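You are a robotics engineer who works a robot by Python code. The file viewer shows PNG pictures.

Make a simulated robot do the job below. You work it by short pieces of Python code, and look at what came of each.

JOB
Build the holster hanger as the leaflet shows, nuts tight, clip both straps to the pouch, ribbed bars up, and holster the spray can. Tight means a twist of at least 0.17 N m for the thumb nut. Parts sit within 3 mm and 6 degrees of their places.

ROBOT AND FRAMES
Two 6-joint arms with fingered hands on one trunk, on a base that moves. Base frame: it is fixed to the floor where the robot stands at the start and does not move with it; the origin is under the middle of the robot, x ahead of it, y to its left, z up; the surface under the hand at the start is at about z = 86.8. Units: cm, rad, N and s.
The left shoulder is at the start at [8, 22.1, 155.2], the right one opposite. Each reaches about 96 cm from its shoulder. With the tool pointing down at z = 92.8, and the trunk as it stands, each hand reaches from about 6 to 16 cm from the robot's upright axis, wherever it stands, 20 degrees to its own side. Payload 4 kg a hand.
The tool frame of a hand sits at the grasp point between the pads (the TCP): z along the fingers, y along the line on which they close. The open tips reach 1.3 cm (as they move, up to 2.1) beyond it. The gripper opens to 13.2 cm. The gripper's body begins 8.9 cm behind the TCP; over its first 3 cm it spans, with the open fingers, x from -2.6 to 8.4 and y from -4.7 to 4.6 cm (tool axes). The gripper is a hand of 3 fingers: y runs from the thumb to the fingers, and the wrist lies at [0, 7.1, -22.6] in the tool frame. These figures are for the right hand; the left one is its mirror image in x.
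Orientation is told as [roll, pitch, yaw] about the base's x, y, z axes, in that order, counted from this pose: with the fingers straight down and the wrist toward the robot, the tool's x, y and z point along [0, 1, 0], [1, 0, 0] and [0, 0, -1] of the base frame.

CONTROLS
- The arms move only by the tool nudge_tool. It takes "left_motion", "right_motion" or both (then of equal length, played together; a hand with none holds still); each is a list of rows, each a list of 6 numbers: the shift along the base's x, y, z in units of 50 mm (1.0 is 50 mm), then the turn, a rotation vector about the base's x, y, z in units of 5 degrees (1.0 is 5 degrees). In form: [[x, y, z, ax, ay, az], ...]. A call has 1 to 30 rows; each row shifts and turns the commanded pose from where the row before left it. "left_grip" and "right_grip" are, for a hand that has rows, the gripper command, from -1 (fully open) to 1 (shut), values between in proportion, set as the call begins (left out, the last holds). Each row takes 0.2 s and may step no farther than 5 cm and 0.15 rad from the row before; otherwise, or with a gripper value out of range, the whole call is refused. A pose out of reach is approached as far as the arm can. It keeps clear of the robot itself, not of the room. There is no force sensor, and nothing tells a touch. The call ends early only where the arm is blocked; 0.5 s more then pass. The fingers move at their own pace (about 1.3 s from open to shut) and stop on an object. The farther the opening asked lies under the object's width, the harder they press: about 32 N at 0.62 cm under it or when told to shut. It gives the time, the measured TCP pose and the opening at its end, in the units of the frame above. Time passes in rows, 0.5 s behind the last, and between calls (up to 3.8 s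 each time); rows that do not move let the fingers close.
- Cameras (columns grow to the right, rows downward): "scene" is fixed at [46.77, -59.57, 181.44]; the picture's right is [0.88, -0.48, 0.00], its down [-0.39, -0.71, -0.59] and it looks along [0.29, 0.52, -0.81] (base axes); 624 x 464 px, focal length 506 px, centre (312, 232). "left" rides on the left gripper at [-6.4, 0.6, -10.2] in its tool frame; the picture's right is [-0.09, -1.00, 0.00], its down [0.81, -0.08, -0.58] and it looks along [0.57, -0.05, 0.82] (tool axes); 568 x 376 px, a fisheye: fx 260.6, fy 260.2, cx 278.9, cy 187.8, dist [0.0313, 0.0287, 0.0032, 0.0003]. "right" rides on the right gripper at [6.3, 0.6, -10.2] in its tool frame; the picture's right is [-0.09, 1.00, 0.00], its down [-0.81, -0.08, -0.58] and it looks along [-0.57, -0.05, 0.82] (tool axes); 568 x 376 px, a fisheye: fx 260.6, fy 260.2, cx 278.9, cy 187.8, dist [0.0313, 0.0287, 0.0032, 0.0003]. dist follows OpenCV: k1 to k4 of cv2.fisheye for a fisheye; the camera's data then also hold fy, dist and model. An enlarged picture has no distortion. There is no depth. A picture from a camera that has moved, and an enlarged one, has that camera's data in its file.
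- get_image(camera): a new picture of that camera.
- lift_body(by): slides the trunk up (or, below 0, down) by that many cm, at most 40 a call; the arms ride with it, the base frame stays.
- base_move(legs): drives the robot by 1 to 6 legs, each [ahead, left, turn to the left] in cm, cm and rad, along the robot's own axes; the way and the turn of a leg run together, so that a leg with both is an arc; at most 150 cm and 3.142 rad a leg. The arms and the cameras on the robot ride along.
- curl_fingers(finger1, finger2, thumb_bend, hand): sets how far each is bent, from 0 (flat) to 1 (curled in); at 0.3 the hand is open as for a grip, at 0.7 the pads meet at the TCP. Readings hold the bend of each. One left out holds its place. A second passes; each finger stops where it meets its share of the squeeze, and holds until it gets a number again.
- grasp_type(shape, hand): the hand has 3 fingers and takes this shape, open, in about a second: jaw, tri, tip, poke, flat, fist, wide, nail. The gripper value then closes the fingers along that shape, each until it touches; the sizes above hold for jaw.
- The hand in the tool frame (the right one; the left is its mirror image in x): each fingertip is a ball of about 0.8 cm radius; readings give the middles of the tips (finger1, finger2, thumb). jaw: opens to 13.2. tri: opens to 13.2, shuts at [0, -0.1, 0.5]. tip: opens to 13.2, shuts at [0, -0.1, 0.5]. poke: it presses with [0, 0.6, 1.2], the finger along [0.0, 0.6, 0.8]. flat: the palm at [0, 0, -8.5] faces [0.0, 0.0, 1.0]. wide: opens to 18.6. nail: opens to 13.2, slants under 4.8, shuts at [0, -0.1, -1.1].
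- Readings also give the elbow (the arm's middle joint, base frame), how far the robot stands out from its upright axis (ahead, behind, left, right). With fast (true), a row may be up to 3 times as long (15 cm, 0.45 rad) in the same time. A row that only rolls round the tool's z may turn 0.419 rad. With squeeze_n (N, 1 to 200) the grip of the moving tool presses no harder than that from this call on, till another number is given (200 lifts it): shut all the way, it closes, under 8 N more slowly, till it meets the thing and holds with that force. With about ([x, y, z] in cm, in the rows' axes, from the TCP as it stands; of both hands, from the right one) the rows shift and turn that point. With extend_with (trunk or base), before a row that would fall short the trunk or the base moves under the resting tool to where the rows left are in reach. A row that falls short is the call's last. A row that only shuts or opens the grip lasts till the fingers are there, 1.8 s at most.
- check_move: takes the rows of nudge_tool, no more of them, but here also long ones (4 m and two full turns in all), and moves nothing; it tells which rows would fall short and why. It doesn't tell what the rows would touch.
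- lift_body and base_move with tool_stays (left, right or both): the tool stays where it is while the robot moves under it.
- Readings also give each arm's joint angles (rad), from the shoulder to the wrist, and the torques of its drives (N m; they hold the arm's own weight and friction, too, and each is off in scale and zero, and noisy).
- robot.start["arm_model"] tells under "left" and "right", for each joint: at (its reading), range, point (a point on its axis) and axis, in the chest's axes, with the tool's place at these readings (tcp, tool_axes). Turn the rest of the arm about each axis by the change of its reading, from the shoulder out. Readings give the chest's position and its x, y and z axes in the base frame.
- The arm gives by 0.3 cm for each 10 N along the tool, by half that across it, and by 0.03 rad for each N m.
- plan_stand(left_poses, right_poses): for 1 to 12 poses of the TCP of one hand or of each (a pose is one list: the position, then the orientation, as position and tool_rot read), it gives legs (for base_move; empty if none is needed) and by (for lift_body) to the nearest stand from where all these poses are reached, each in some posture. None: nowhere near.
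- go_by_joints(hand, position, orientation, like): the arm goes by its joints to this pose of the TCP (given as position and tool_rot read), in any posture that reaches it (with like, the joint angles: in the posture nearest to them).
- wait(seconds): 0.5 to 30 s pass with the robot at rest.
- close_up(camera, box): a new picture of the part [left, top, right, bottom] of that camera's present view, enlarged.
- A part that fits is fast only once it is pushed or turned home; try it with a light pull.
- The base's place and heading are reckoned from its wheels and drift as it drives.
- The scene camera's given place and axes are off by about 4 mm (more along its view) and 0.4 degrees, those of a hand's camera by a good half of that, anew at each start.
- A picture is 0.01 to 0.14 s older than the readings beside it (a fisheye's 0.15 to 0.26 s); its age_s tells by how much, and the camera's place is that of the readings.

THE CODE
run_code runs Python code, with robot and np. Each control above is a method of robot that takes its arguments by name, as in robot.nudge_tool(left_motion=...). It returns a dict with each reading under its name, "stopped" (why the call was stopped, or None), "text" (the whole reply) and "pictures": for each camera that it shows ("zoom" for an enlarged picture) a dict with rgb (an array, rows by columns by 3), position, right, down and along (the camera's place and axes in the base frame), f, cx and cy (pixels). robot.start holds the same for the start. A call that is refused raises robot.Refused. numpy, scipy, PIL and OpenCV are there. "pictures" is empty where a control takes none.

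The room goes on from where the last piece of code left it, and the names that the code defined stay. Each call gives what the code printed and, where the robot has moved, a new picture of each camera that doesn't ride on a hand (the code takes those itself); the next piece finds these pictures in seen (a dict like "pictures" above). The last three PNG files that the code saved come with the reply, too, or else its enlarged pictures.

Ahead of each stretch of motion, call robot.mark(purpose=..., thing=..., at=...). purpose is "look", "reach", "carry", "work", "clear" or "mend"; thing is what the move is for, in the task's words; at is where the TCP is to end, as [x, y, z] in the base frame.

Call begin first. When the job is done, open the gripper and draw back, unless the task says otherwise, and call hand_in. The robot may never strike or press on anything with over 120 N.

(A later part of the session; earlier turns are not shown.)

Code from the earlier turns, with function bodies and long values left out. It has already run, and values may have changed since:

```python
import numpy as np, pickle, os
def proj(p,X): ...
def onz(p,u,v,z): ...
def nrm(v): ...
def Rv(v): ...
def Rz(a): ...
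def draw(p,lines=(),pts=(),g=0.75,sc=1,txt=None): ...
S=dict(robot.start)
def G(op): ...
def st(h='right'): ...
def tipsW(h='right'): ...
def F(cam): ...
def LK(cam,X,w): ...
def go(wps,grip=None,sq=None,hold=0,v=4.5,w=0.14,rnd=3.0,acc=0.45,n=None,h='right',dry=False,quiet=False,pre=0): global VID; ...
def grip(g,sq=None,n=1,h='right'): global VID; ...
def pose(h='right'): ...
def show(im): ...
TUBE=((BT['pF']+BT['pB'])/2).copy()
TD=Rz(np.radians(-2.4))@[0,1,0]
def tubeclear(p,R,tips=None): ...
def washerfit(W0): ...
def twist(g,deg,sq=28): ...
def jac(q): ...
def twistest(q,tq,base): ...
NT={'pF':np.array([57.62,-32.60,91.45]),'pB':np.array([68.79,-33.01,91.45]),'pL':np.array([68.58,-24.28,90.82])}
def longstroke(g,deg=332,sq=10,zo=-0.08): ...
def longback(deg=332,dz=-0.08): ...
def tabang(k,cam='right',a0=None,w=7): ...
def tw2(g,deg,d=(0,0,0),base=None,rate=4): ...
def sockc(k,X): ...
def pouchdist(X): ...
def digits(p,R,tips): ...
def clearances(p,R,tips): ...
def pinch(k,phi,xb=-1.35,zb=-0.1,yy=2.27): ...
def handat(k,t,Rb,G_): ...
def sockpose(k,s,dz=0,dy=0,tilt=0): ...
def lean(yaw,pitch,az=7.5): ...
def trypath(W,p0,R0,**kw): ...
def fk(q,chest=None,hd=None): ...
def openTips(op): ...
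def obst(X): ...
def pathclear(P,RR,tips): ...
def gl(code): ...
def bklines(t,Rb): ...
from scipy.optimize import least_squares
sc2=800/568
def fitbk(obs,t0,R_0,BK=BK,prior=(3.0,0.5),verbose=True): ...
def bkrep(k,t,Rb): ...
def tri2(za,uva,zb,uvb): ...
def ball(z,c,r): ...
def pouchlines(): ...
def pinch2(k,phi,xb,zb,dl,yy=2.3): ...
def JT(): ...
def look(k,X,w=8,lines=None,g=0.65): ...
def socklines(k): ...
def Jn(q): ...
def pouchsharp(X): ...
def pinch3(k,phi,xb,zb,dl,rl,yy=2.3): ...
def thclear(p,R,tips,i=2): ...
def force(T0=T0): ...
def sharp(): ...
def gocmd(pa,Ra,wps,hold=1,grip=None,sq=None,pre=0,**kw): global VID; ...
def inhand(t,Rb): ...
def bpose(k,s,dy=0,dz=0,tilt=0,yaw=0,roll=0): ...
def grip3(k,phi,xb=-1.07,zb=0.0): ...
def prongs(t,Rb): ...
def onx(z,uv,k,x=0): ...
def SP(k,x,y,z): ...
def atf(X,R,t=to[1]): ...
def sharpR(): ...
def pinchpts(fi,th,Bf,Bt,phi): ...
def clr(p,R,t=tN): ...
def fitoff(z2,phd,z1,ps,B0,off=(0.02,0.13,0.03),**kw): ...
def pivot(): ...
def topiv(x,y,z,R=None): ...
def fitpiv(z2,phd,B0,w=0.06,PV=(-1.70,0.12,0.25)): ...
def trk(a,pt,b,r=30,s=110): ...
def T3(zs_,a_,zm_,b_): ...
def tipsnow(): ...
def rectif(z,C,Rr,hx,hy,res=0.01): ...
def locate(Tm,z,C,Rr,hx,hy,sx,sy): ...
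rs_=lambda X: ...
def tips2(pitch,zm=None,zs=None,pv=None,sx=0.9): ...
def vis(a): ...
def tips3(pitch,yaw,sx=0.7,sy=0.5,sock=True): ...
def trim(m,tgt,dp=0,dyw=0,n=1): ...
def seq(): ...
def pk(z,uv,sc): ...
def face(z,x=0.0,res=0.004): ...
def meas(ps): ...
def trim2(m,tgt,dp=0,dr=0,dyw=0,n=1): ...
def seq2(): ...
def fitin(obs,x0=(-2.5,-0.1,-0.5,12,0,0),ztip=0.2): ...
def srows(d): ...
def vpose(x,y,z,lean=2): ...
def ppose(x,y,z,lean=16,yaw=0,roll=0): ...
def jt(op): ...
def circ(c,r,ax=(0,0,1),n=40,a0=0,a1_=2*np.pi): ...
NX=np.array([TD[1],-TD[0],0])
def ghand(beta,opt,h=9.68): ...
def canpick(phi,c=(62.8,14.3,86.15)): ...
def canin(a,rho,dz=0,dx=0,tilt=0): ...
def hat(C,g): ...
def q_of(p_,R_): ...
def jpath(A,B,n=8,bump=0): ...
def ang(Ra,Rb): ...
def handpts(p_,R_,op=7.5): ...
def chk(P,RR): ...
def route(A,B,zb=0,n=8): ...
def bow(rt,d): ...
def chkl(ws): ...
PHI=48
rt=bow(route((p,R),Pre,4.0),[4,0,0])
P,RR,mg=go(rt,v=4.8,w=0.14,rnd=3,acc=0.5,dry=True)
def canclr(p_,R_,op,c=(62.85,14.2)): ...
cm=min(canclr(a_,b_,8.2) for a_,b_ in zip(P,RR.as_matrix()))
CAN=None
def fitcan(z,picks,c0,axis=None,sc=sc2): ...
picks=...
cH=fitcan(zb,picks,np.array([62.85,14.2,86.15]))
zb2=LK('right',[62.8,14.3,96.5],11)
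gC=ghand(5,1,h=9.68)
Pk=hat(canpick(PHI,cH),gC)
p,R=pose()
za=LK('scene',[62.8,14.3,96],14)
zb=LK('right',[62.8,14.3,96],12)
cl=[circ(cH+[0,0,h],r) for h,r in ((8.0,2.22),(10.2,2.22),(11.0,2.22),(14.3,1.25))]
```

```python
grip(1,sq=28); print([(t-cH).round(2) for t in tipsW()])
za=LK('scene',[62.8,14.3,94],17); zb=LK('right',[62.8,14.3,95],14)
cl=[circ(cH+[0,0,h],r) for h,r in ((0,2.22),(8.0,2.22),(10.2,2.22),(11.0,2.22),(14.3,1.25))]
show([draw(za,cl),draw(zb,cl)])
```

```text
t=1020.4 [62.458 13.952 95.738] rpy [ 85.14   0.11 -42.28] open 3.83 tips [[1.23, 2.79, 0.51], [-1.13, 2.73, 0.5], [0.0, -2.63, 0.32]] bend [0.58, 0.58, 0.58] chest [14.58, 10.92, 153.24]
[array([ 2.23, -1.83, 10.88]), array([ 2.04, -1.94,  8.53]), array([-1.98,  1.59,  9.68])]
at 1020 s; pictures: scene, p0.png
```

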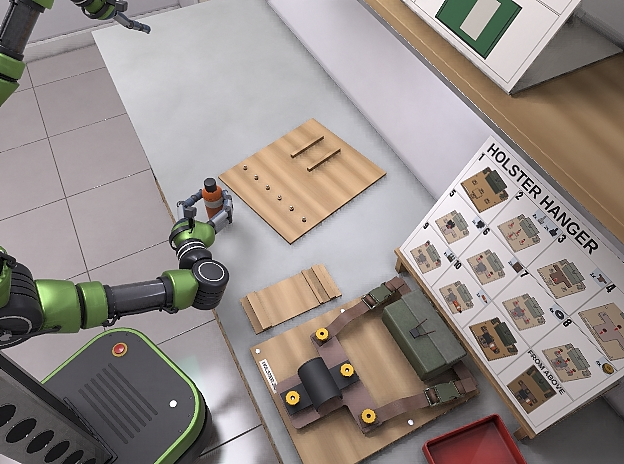

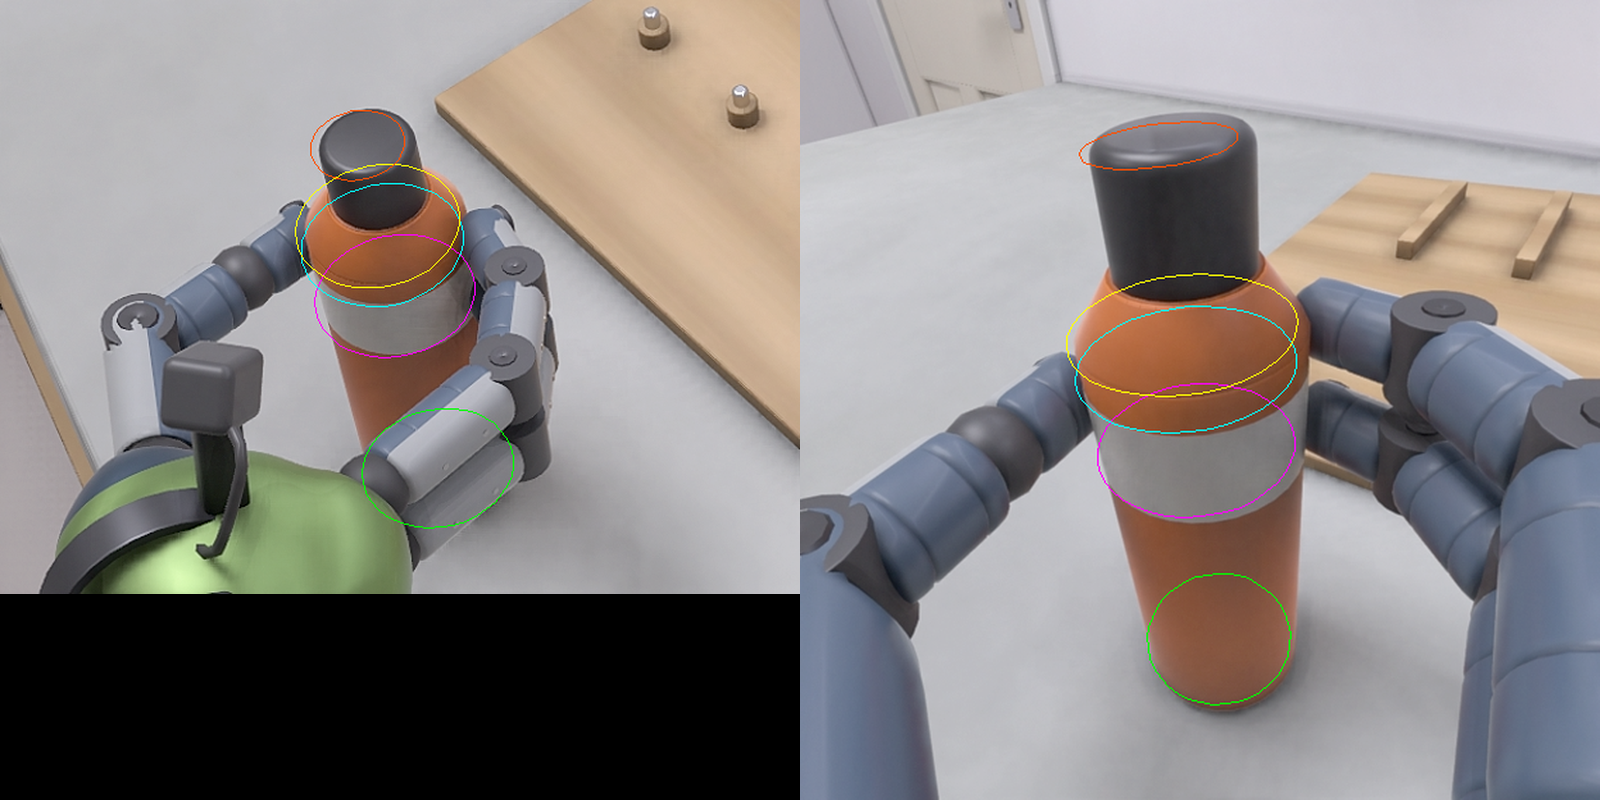

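```python
p,R=pose(); chest=np.array(S['chest position'])
Cn=(cH+R@[0,0.03,0],Rv(-R[:,2]*0)@Rz(np.radians(PHI))); 
tl=np.radians(0.7); Cn=(Cn[0],Rv(np.cross([0,0,1.0],R[:,1])*tl)@Cn[1])
gH=(Cn[1].T@(p-Cn[0]),Cn[1].T@R); print(gH[0],gC[0])
In=hat(canin(-5.6,16,dz=1.5),gH); Lf=(p+[0.7,0,4.5],R); Ab=(In[0]+[0,-0.3,4.5],In[1])
cw=[Lf]+bow(route(Lf,Ab,4),[6,0,0])+[In]
P,RR,mg=go(cw,v=4.6,w=0.14,rnd=3,acc=0.5,dry=True); print(mg)
for p_,R_ in zip(P,RR.as_matrix()):
    Rc_=R_@gH[1].T; t=p_-Rc_@gH[0]; lo=t[2]-2.22*np.hypot(Rc_[0,2],Rc_[1,2]); print(p_.round(1),'bottom',t.round(1),'lowest %.1f'%lo,'hand low %.1f'%min(x[2]-r_ for x,r_ in handpts(p_,R_,3.9)))
def nutclr(p_,R_,t):
    o=[]
    for d_ in digits(p_,R_,t):
        o.append(min(np.hypot(max(0,np.hypot(c_[0]-n_[0],c_[1]-n_[1])-1.3),max(0,c_[2]-n_[2]))-r_ for c_,r_ in d_ for n_ in NT.values()) )
    return np.round(o,2)
print(NT)
tG=np.array(S['right_fingertips'])
for rho in (12,16,20,24):
    print(rho,[nutclr(*hat(canin(a,rho),gH),tG).min() for a in (-4,-2,0,1,2,3,3.9)],'tube',round(tubeclear(*hat(canin(3.9,rho),gH),tG),2),'low',min(c_[2]-r_ for d_ in digits(*hat(canin(3.9,rho),gH),tG) for c_,r_ in d_).round(2),'open',nutclr(*hat(canin(3.9,rho),gH),jt(5.4)),min(c_[2]-r_ for d_ in digits(*hat(canin(3.9,rho),gH),jt(5.4)) for c_,r_ in d_).round(2))
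```

```text
[-0.468  0.058  9.704] [-0.448 -0.03   9.719]
rows 22 margin 0.37 can 99 every row is in reach
[0.49 0.49 0.47 0.44 0.41 0.39 0.37 0.37 0.37 0.37 0.38 0.39 0.41 0.43 0.46 0.48 0.52 0.53 0.49 0.45 0.42 0.4  0.4 ]
[62.5 14.  95.7] bottom [62.7 14.3 86. ] lowest 86.0 hand low 90.6
[62.7 14.  97.5] bottom [63.  14.3 87.8] lowest 87.8 hand low 92.4
[ 63.5  12.5 100.3] bottom [63.5 12.8 90.5] lowest 90.4 hand low 95.7
[ 64.5   9.  101. ] bottom [63.4  9.2 91.3] lowest 91.0 hand low 98.1
[ 65.5   5.3 101.5] bottom [63.4  5.4 92. ] lowest 91.4 hand low 98.9
[ 66.4   1.8 101.9] bottom [63.3  2.  92.7] lowest 91.9 hand low 99.2
[ 67.2  -1.8 102.3] bottom [63.2 -1.4 93.5] lowest 92.4 hand low 99.5
[ 67.8  -5.3 102.5] bottom [63.  -4.3 94.2] lowest 92.9 hand low 99.7
[ 68.3  -8.8 102.7] bottom [62.8 -7.2 94.8] lowest 93.5 hand low 99.8
[ 68.6 -12.2 102.8] bottom [62.6 -9.8 95.4] lowest 93.9 hand low 99.9
[ 68.7 -15.5 102.7] bottom [ 62.4 -12.4  96. ] lowest 94.3 hand low 99.8
[ 68.7 -18.9 102.6] bottom [ 62.3 -14.8  96.5] lowest 94.7 hand low 99.7
[ 68.5 -22.1 102.3] bottom [ 62.1 -17.2  96.8] lowest 94.9 hand low 99.5
[ 68.1 -25.4 102. ] bottom [ 62.  -19.6  97.1] lowest 95.2 hand low 99.2
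[ 67.6 -28.6 101.5] bottom [ 62.  -21.9  97.3] lowest 95.2 hand low 98.8
[ 67.  -31.8 101. ] bottom [ 62.  -24.3  97.4] lowest 95.3 hand low 98.3
[ 66.3 -35.  100.3] bottom [ 62.1 -26.7  97.4] lowest 95.3 hand low 97.8
[ 65.5 -38.1  99.7] bottom [ 62.2 -29.3  97.4] lowest 95.2 hand low 97.2
[ 64.6 -41.2  99. ] bottom [ 62.4 -32.   97.2] lowest 95.0 hand low 96.7
[ 63.7 -44.3  98.2] bottom [ 62.6 -34.8  97.1] lowest 94.8 hand low 96.0
[ 62.8 -47.1  97.3] bottom [ 62.9 -37.4  96.7] lowest 94.5 hand low 95.1
[ 62.4 -48.3  94.5] bottom [ 62.9 -38.6  94. ] lowest 91.8 hand low 92.3
[ 62.4 -48.1  92.7] bottom [ 62.9 -38.4  92.3] lowest 90.0 hand low 90.5
{'pF': array([ 57.62, -32.6 ,  91.45]), 'pB': array([ 68.79, -33.01,  91.45]), 'pL': array([ 68.58, -24.28,  90.82]), 'pR': array([ 67.81, -41.88,  90.8 ])}
12 [np.float64(3.21), np.float64(1.58), np.float64(0.49), np.float64(0.38), np.float64(0.61), np.float64(1.12), np.float64(1.73)] tube 0.02 low 89.22 open [4.94 2.55 1.32] 89.09
16 [np.float64(3.27), np.float64(1.66), np.float64(0.62), np.float64(0.52), np.float64(0.74), np.float64(1.24), np.float64(1.85)] tube 0.02 low 89.04 open [4.94 2.55 1.44] 88.86
20 [np.float64(3.34), np.float64(1.77), np.float64(0.78), np.float64(0.68), np.float64(0.88), np.float64(1.36), np.float64(1.95)] tube 0.02 low 88.86 open [4.94 2.55 1.59] 88.64
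24 [np.float64(3.42), np.float64(1.88), np.float64(0.94), np.float64(0.85), np.float64(1.04), np.float64(1.49), np.float64(2.06)] tube 0.02 low 88.69 open [4.94 2.55 1.75] 88.42
at 1020 s; pictures: scene
```

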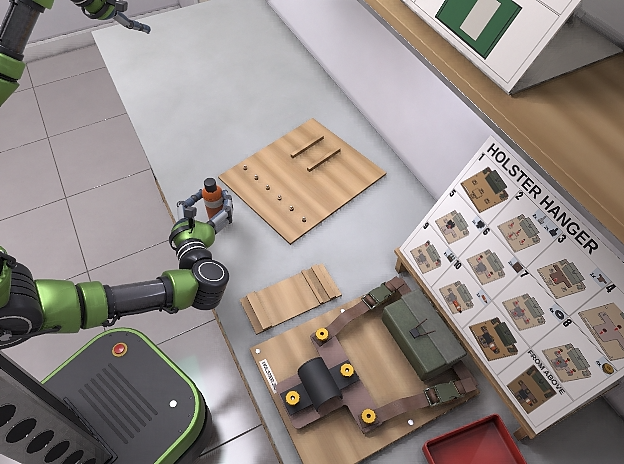

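```python
RHO=14
In=hat(canin(-5.6,RHO,dz=1.5),gH); Lf=(p+[0.7,0,5],R); Ab=(In[0]+[0,-0.9,7],In[1])
cw=[Lf]+bow(route(Lf,Ab,3.5),[6,0,0])+[In]
robot.mark(purpose='carry',thing='spray can',at=list(map(float,hat(canin(3.9,RHO),gH)[0].round(1))))
go(cw,v=[3]+[4.6]*8+[3.0],w=0.135,rnd=2.5,acc=0.45,hold=1); st()
def canlines(C,hs=((0,2.22),(8.0,2.22),(10.2,2.22),(11.0,2.22),(14.3,1.25))): return [circ(C[0]+C[1][:,2]*h,r,C[1][:,2]) for h,r in hs]
def canpose():
    p_,R_=pose(); Rc_=R_@gH[1].T; return p_-Rc_@gH[0],Rc_
C1=canpose(); tb=[circ(TUBE+TD*-3.78,r,TD) for r in (2.65,2.37)]
za=LK('scene',[62.8,-43,92],18); zb=LK('right',[62.8,-41,92],16)
show([draw(za,canlines(C1)+tb),draw(zb,canlines(C1)+tb)]); show([draw(za),draw(zb)])
```

```text
rows 26 margin 0.34 can 99 every row is in reach
t=1026.4 at [ 62.497 -48.208  92.797] err [ 0.035 -0.073  0.069] rot err [-0.27  0.01  0.12] yaw 178.4 open 0.0 chest z 153.45
t=1026.4 [ 62.497 -48.208  92.797] rpy [ -4.41  13.75 178.42] open 0.0 tips [[1.12, 0.14, 0.28], [-1.22, 0.08, 0.28], [-0.03, -0.02, 0.01]] bend [0.73, 0.73, 0.75] chest [14.65, 10.85, 153.45]
at 1026 s; pictures: scene, p1.png, p2.png
```

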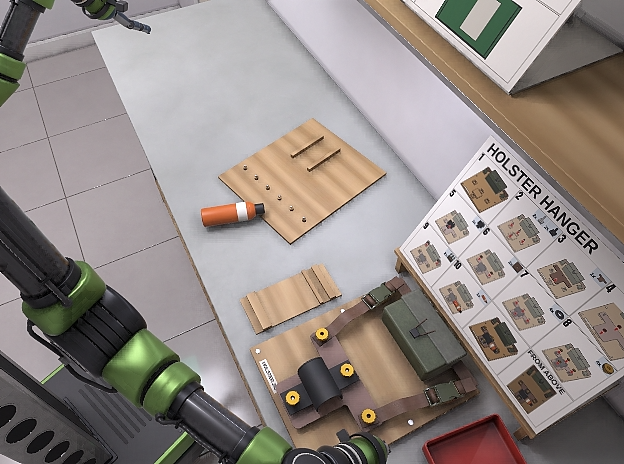

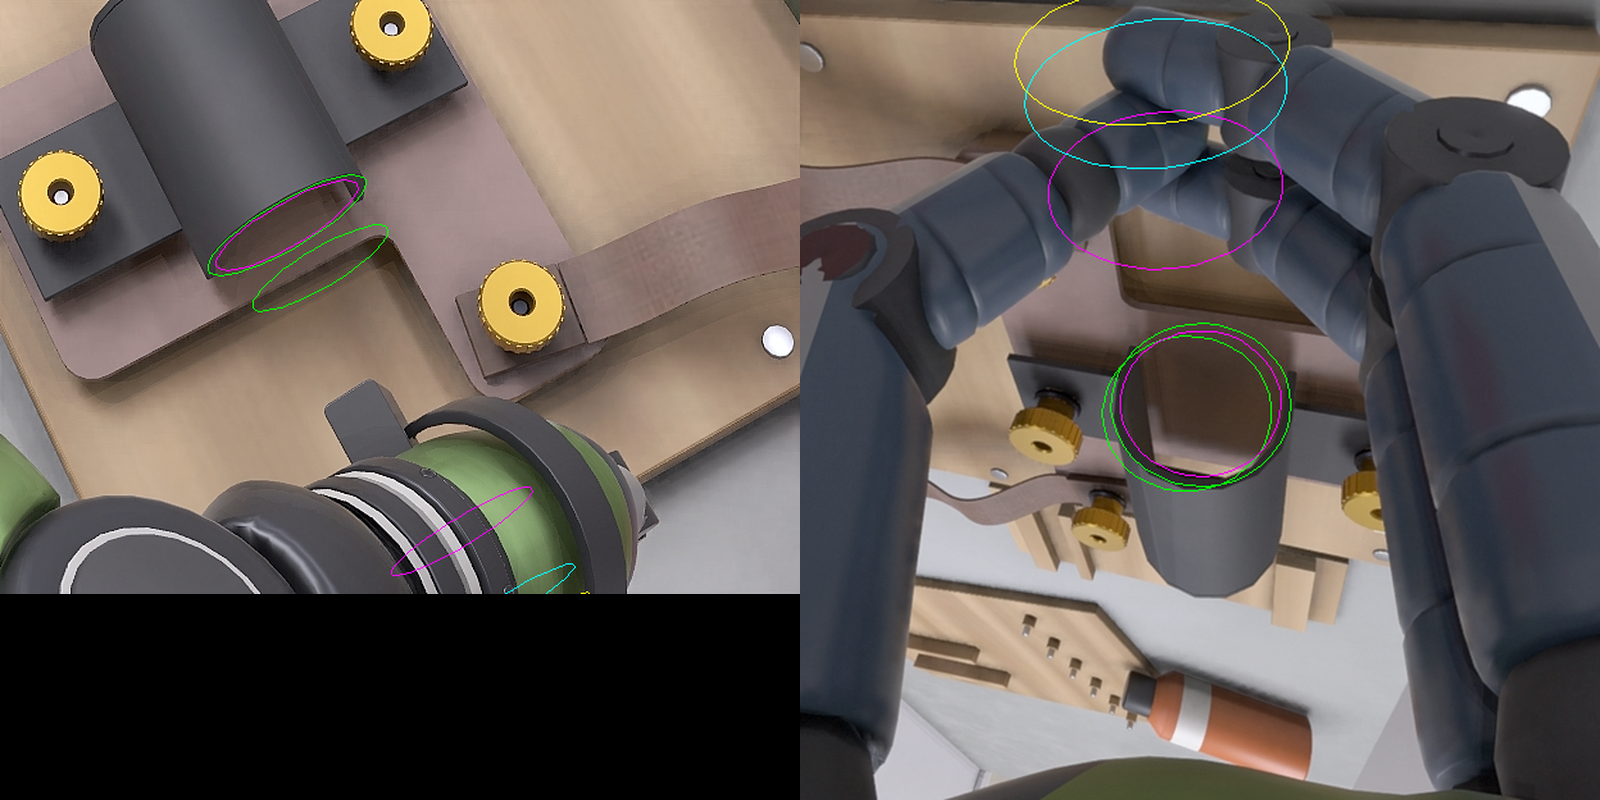

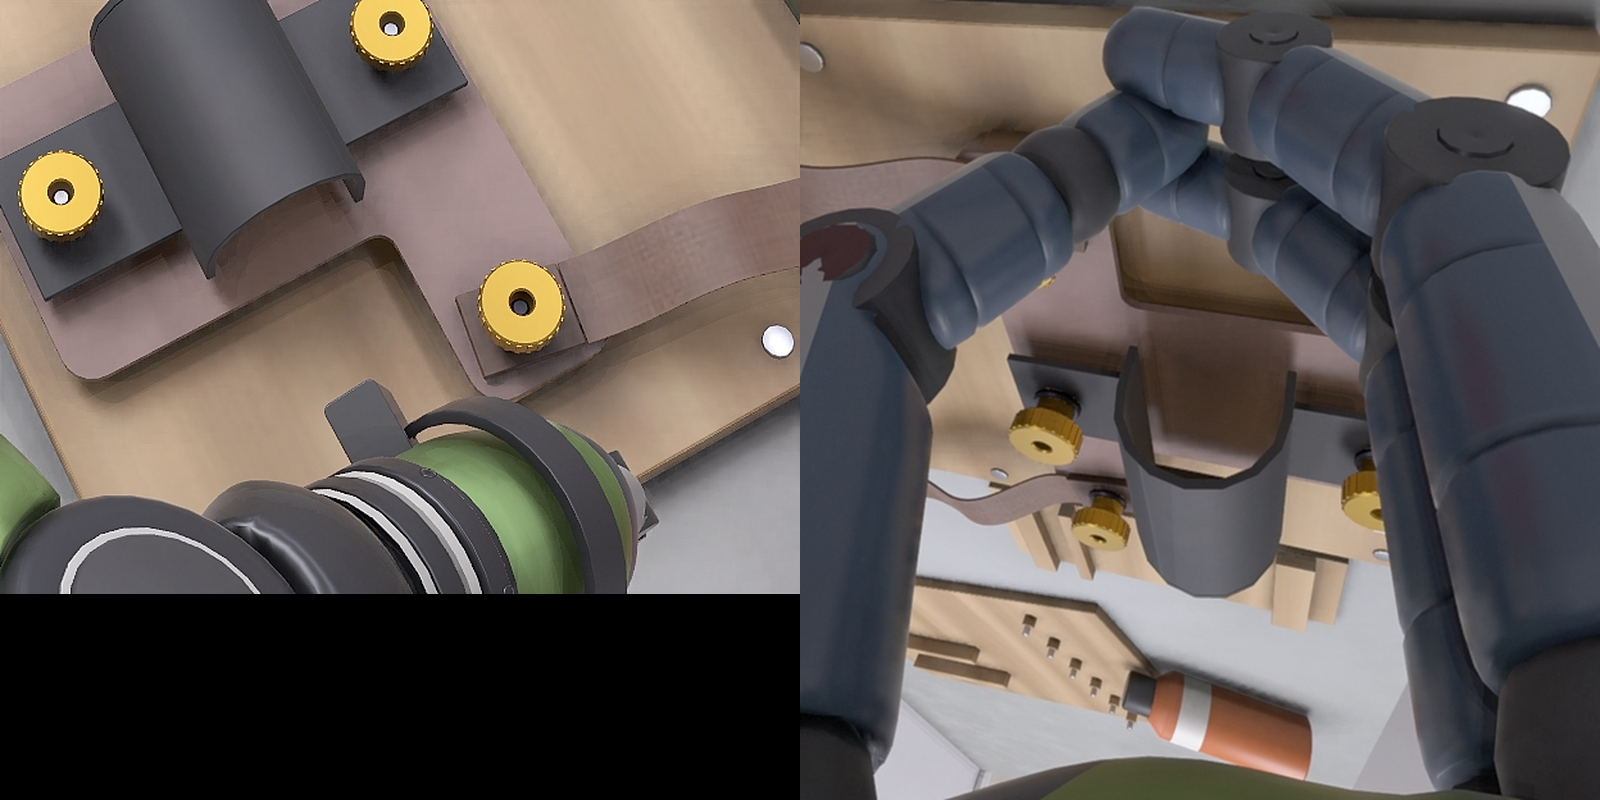

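```python
za=LK('scene',[65,11,88],16); zb=LK('right',[65,11,88],22)
show(draw(za,sc=2.2)); show(draw(zb,sc=1.6)); show(draw(F('scene'),sc=2))
print(S['right_joint angles'])
```

```text
[1.456, 0.257, 0.0, 1.279, 0.913, -1.22, 1.883]
at 1026 s; pictures: p3.png, p4.png, p5.png
```

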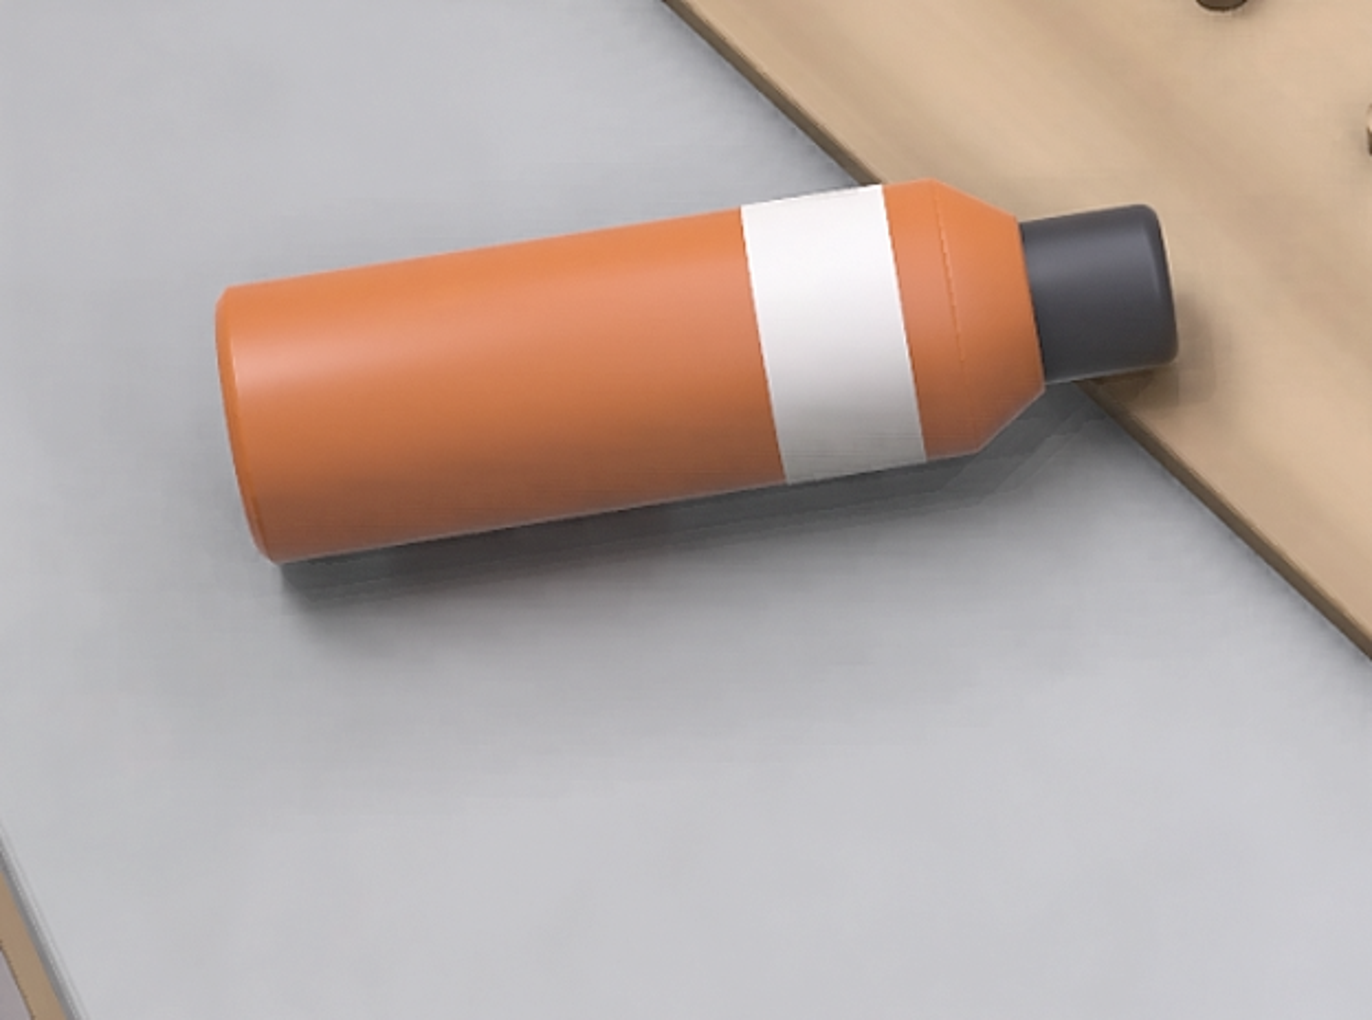

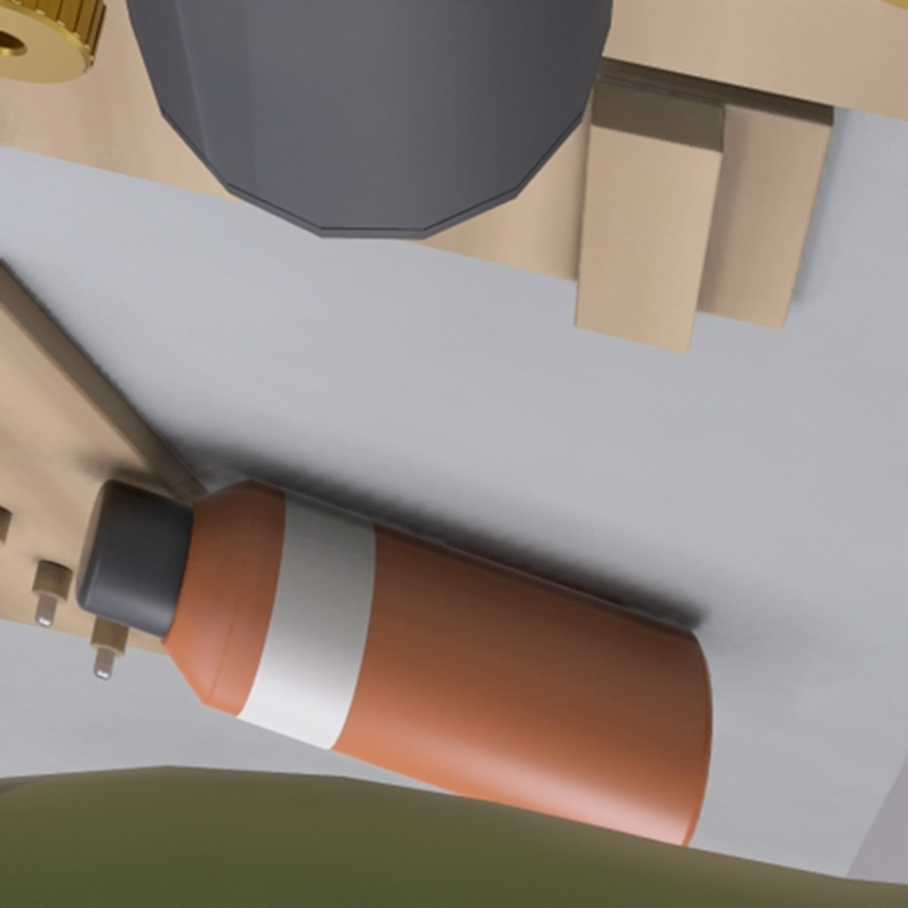

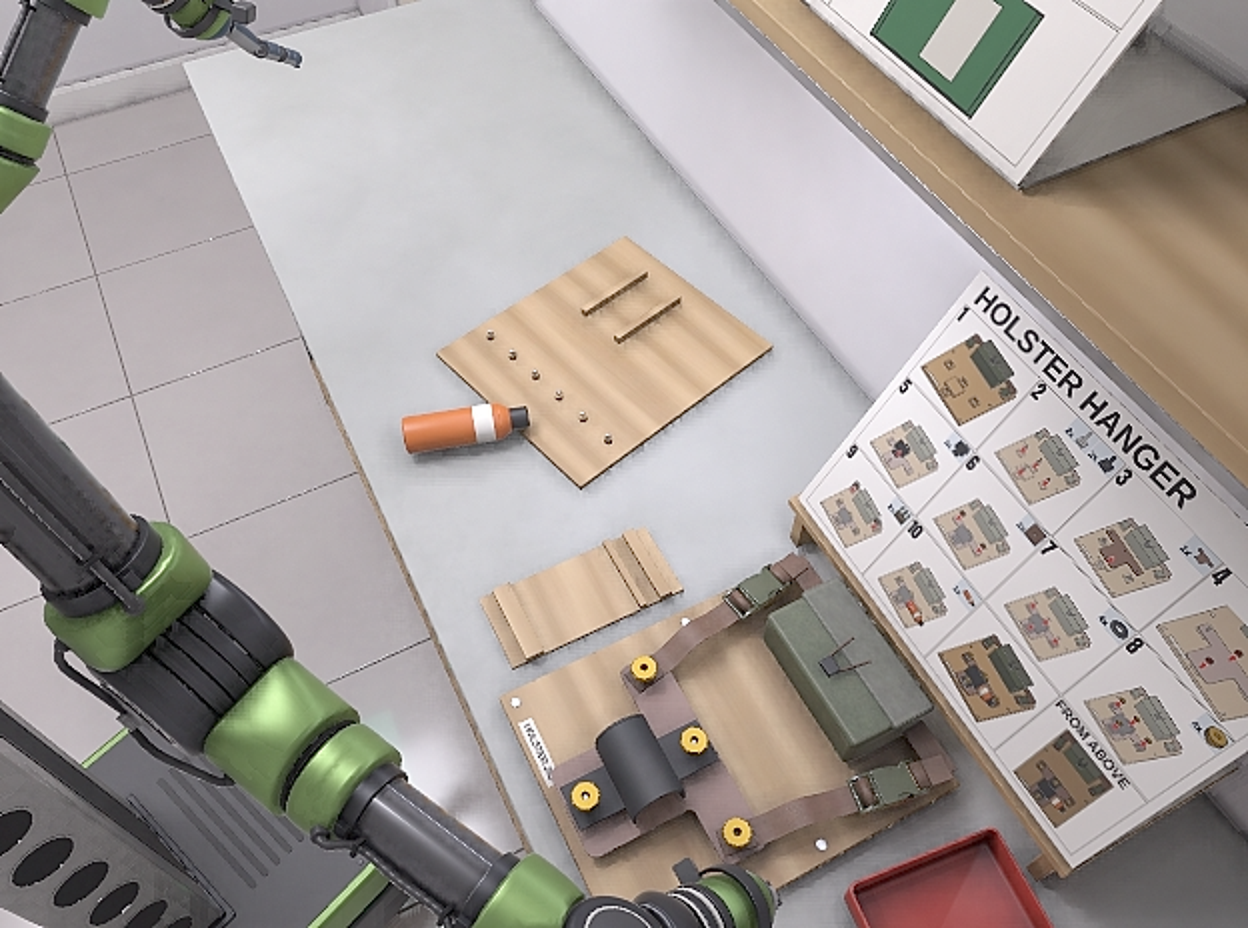

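```python
A_=onz(za,246/2.2,426/2.2,88.37); B_=onz(za,1166/2.2,283/2.2,88.37); print(A_,B_,np.linalg.norm(B_-A_),np.degrees(np.arctan2(*(B_-A_)[1::-1])))
print([np.linalg.norm(onz(za,u/2.2,v/2.2,88.37)-A_).round(2) for u,v in ((765,345),(903,323),(955,316),(1032,304))],np.linalg.norm(onz(za,741/2.2,207/2.2,88.37)-onz(za,788/2.2,483/2.2,88.37)))
ezL=nrm(B_-A_)
def canlie(rho,c=None,ez=None):
    ez=ezL if ez is None else ez; c=A_ if c is None else c; n_=np.cross([0,0,1.0],ez); r=np.radians(rho); ex=np.sin(r)*n_-np.cos(r)*np.array([0,0,1.0])
    return np.array(c,float),np.c_[ex,np.cross(ez,ex),ez]
def ghand2(beta,h,d):
    b=np.radians(beta); z=np.array([np.cos(b),0,-np.sin(b)]); x=np.array([np.sin(b),0,np.cos(b)]); R_=np.c_[x,np.cross(z,x),z]
    return np.array([d,0,h])-R_@[0,0.06,0.43],R_
p,R=pose(); chest=np.array(S['chest position'])
print(np.cross([0,0,1.0],-TD),NX)
for beta in (0,-8,-15):
  for rho in (0,8,15):
    g=ghand2(beta,7.4,0.45); Pk=hat(canlie(rho),g); Pre=(Pk[0]+[0,0,6],Pk[1])
    print(beta,rho,q_of(*Pk).round(2),q_of(*Pre).round(2),chkl([(p+[0,0,7],R)]+bow(route((p+[0,0,7],R),Pre,2),[4,0,0])+[Pk])[:120])
tG=np.array([[1.2,2.8,0.5],[-1.17,2.8,0.5],[0,-2.65,0.33]])
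for d in (0.3,0.45,0.6):
  for rho in (14,18,22):
    g=ghand2(0,7.4,d)
    print(d,rho,'nut',min(nutclr(*hat(canin(a,rho),g),tG).min() for a in np.arange(-4.6,1.7,0.3)),'low',min(c_[2]-r_ for d_ in digits(*hat(canin(1.6,rho),g),tG) for c_,r_ in d_).round(2),'tube',round(tubeclear(*hat(canin(1.6,rho),g),tG),2))
```

```text
[59.657 15.606 88.37 ] [73.358 11.081 88.37 ] 14.42925766069652 -18.275451933828624
[np.float64(8.09), np.float64(10.27), np.float64(11.08), np.float64(12.3)] 5.636006158167754
[ 0.999 -0.042  0.   ] [ 0.999 -0.042  0.   ]
0 0 [-0.03  0.01  0.    1.53  0.58 -1.11  2.12] [-0.03 -0.    0.    1.71  0.54 -1.26  2.22] every row is in reach
0 8 [ 0.03 -0.04  0.    1.54  0.75 -1.07  1.97] [ 0.03 -0.05  0.    1.73  0.7  -1.2   2.1 ] every row is in reach
0 15 [ 0.09 -0.07  0.    1.53  0.92 -1.04  1.83] [ 0.09 -0.09  0.    1.73  0.85 -1.16  1.98] every row is in reach
-8 0 [-0.09 -0.06  0.    1.59  0.49 -0.99  2.12] [-0.09 -0.07  0.    1.77  0.45 -1.15  2.21] every row is in reach
-8 8 [-0.03 -0.1   0.    1.6   0.68 -0.93  1.96] [-0.03 -0.12  0.    1.79  0.61 -1.07  2.09] every row is in reach
-8 15 [ 0.03 -0.14  0.    1.59  0.88 -0.89  1.79] [ 0.03 -0.16  0.    1.79  0.78 -1.01  1.95] every row is in reach
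-15 0 [-0.15 -0.11  0.    1.62  0.4  -0.87  2.13] [-0.15 -0.12  0.    1.81  0.35 -1.04  2.21] every row is in reach
-15 8 [-0.08 -0.15  0.    1.64  0.61 -0.79  1.96] [-0.08 -0.17  0.    1.83  0.53 -0.94  2.08] every row is in reach
-15 15 [-0.02 -0.19  0.    1.63  0.84 -0.74  1.76] [-0.02 -0.21  0.    1.82  0.72 -0.87  1.93] every row is in reach
0.3 14 nut 0.2 low 88.9 tube -0.01
0.3 18 nut 0.32 low 88.72 tube -0.01
0.3 22 nut 0.46 low 88.55 tube -0.02
0.45 14 nut 0.11 low 88.75 tube -0.01
0.45 18 nut 0.21 low 88.58 tube -0.02
0.45 22 nut 0.33 low 88.41 tube -0.02
0.6 14 nut -0.01 low 88.61 tube -0.01
0.6 18 nut 0.12 low 88.44 tube -0.02
0.6 22 nut 0.22 low 88.27 tube -0.02
at 1026 s; pictures: scene
```

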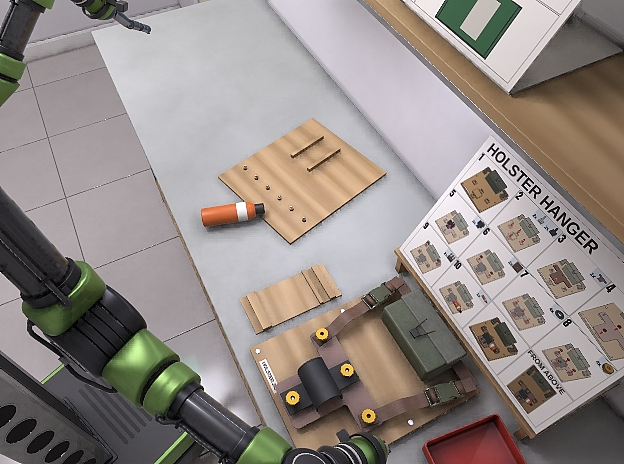

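```python
gC=ghand2(0,7.3,0.55); Pk=hat(canlie(3,A_+[-0.1,0.0,-0.08]),gC); Pre=(Pk[0]+[0,0,5.5],Pk[1]); up=(p+[0.3,1.0,5.5],R)
robot.mark(purpose='mend',thing='spray can',at=list(map(float,Pk[0].round(1))))
rt=[up]+bow(route(up,Pre,3.0),[4,0,0])
P,RR,mg=go(rt,v=4.7,w=0.13,rnd=3,dry=True)
print([(round(p_[1]),round(min(x[2]-r_ for x,r_ in handpts(p_,R_,6.4)),1)) for p_,R_ in zip(P,RR.as_matrix())])
assert all(min(x[2]-r_ for x,r_ in handpts(p_,R_,6.4))>94.6 for p_,R_ in zip(P,RR.as_matrix()) if -41<p_[1]<-20)
go(rt,grip=G(6.4),sq=200,v=4.7,w=0.13,rnd=3,hold=1); st()
CL=canlie(0,A_+[-0.1,0,-0.08]); zb=LK('right',A_+ezL*7,19); za=LK('scene',A_+ezL*7,16)
show([draw(za,canlines(CL)),draw(zb,canlines(CL))])
```

```text
rows 16 margin 0.42 can 99 every row is in reach
[(-48, np.float64(90.4)), (-48, np.float64(92.0)), (-46, np.float64(95.4)), (-42, np.float64(96.3)), (-38, np.float64(96.7)), (-33, np.float64(97.0)), (-29, np.float64(97.1)), (-24, np.float64(97.2)), (-19, np.float64(97.1)), (-15, np.float64(96.8)), (-10, np.float64(96.3)), (-5, np.float64(95.7)), (-1, np.float64(95.0)), (4, np.float64(94.1)), (8, np.float64(93.2)), (12, np.float64(92.4)), (13, np.float64(92.1))]
rows 17 margin 0.42 can 99 every row is in reach
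t=1031.0 at [66.65  13.412 93.732] err [0.14  0.032 0.059] rot err [ 0.1   0.02 -0.06] yaw -108.3 open 6.38 chest z 153.34
t=1031.0 [66.65  13.412 93.732] rpy [  -0.06    3.09 -108.29] open 6.38 tips [[1.21, 4.0, 0.51], [-1.21, 4.08, 0.52], [-0.06, -4.06, 0.48]] bend [0.51, 0.51, 0.5] chest [14.57, 11.09, 153.34]
at 1031 s; pictures: scene, p6.png
```

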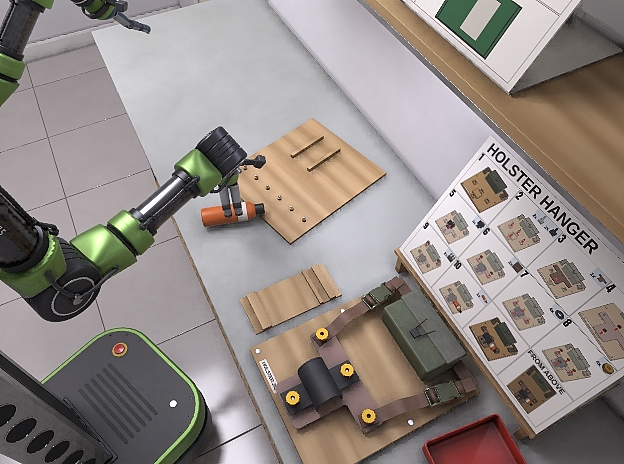

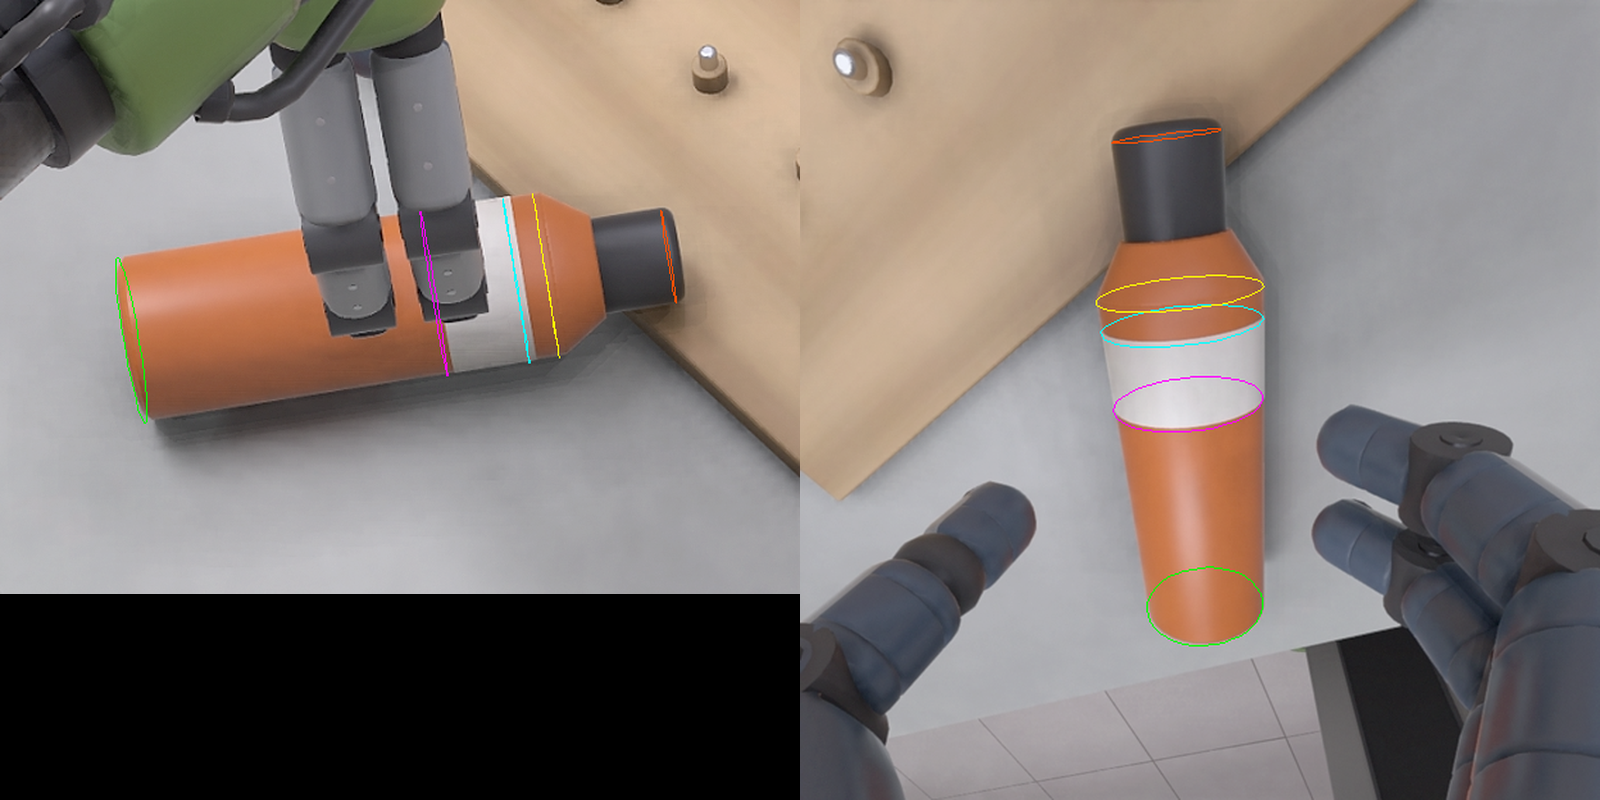

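```python
go([(Pk[0]+ezL*0.08,Pk[1])],v=2.5); print([((t-CL[0])@CL[1]).round(2) for t in tipsW()])
grip(1,sq=20); print([((t-CL[0])@CL[1]).round(2) for t in tipsW()])
p,R=pose(); gH=(CL[1].T@(p-CL[0]-ezL*0.08),CL[1].T@R); z0=LK('right',A_+ezL*7,15); l0=canlines(canpose()); op0=S['right_opening']
assert 3.5<op0<4.6
robot.mark(purpose='carry',thing='spray can',at=list(map(float,hat(canin(1.5,12),gC)[0].round(1))))
go([(p+[0,0,3],R)],v=1.5,hold=1); st()
z1=LK('right',pose()[0],15); za=LK('scene',pose()[0],16)
show([draw(z0,l0),draw(z1,canlines(canpose())),draw(za,canlines(canpose()))])
```

```text
rows 4 margin 0.78 can 99 every row is in reach
t=1032.3 at [66.58  13.386 88.202] err [-0.006  0.032  0.029] rot err [ 0.1   0.02 -0.06] yaw -108.3 open 6.38 chest z 153.34
[array([ 0.81, -3.87,  8.57]), array([ 0.83, -3.95,  6.15]), array([0.35, 4.17, 7.31])]
t=1034.0 [66.504 13.327 88.036] rpy [   0.      2.92 -108.4 ] open 3.86 tips [[1.17, 2.74, 0.46], [-1.23, 2.76, 0.52], [0.03, -2.65, 0.28]] bend [0.59, 0.59, 0.58] chest [14.61, 11.1, 153.33]
[array([ 0.86, -2.7 ,  8.48]), array([ 0.92, -2.71,  6.08]), array([0.4 , 2.68, 7.35])]
rows 5 margin 0.84 can 99 every row is in reach
t=1035.3 at [66.49  13.406 91.1  ] err [-0.014  0.079  0.064] rot err [-0.03 -0.06 -0.01] yaw -108.4 open 3.86 chest z 153.34
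t=1035.3 [66.49  13.406 91.1  ] rpy [   0.11    2.92 -108.4 ] open 3.86 tips [[1.17, 2.74, 0.46], [-1.23, 2.76, 0.52], [0.03, -2.65, 0.28]] bend [0.59, 0.59, 0.58] chest [14.59, 11.09, 153.34]
at 1035 s; pictures: scene, p7.png
```

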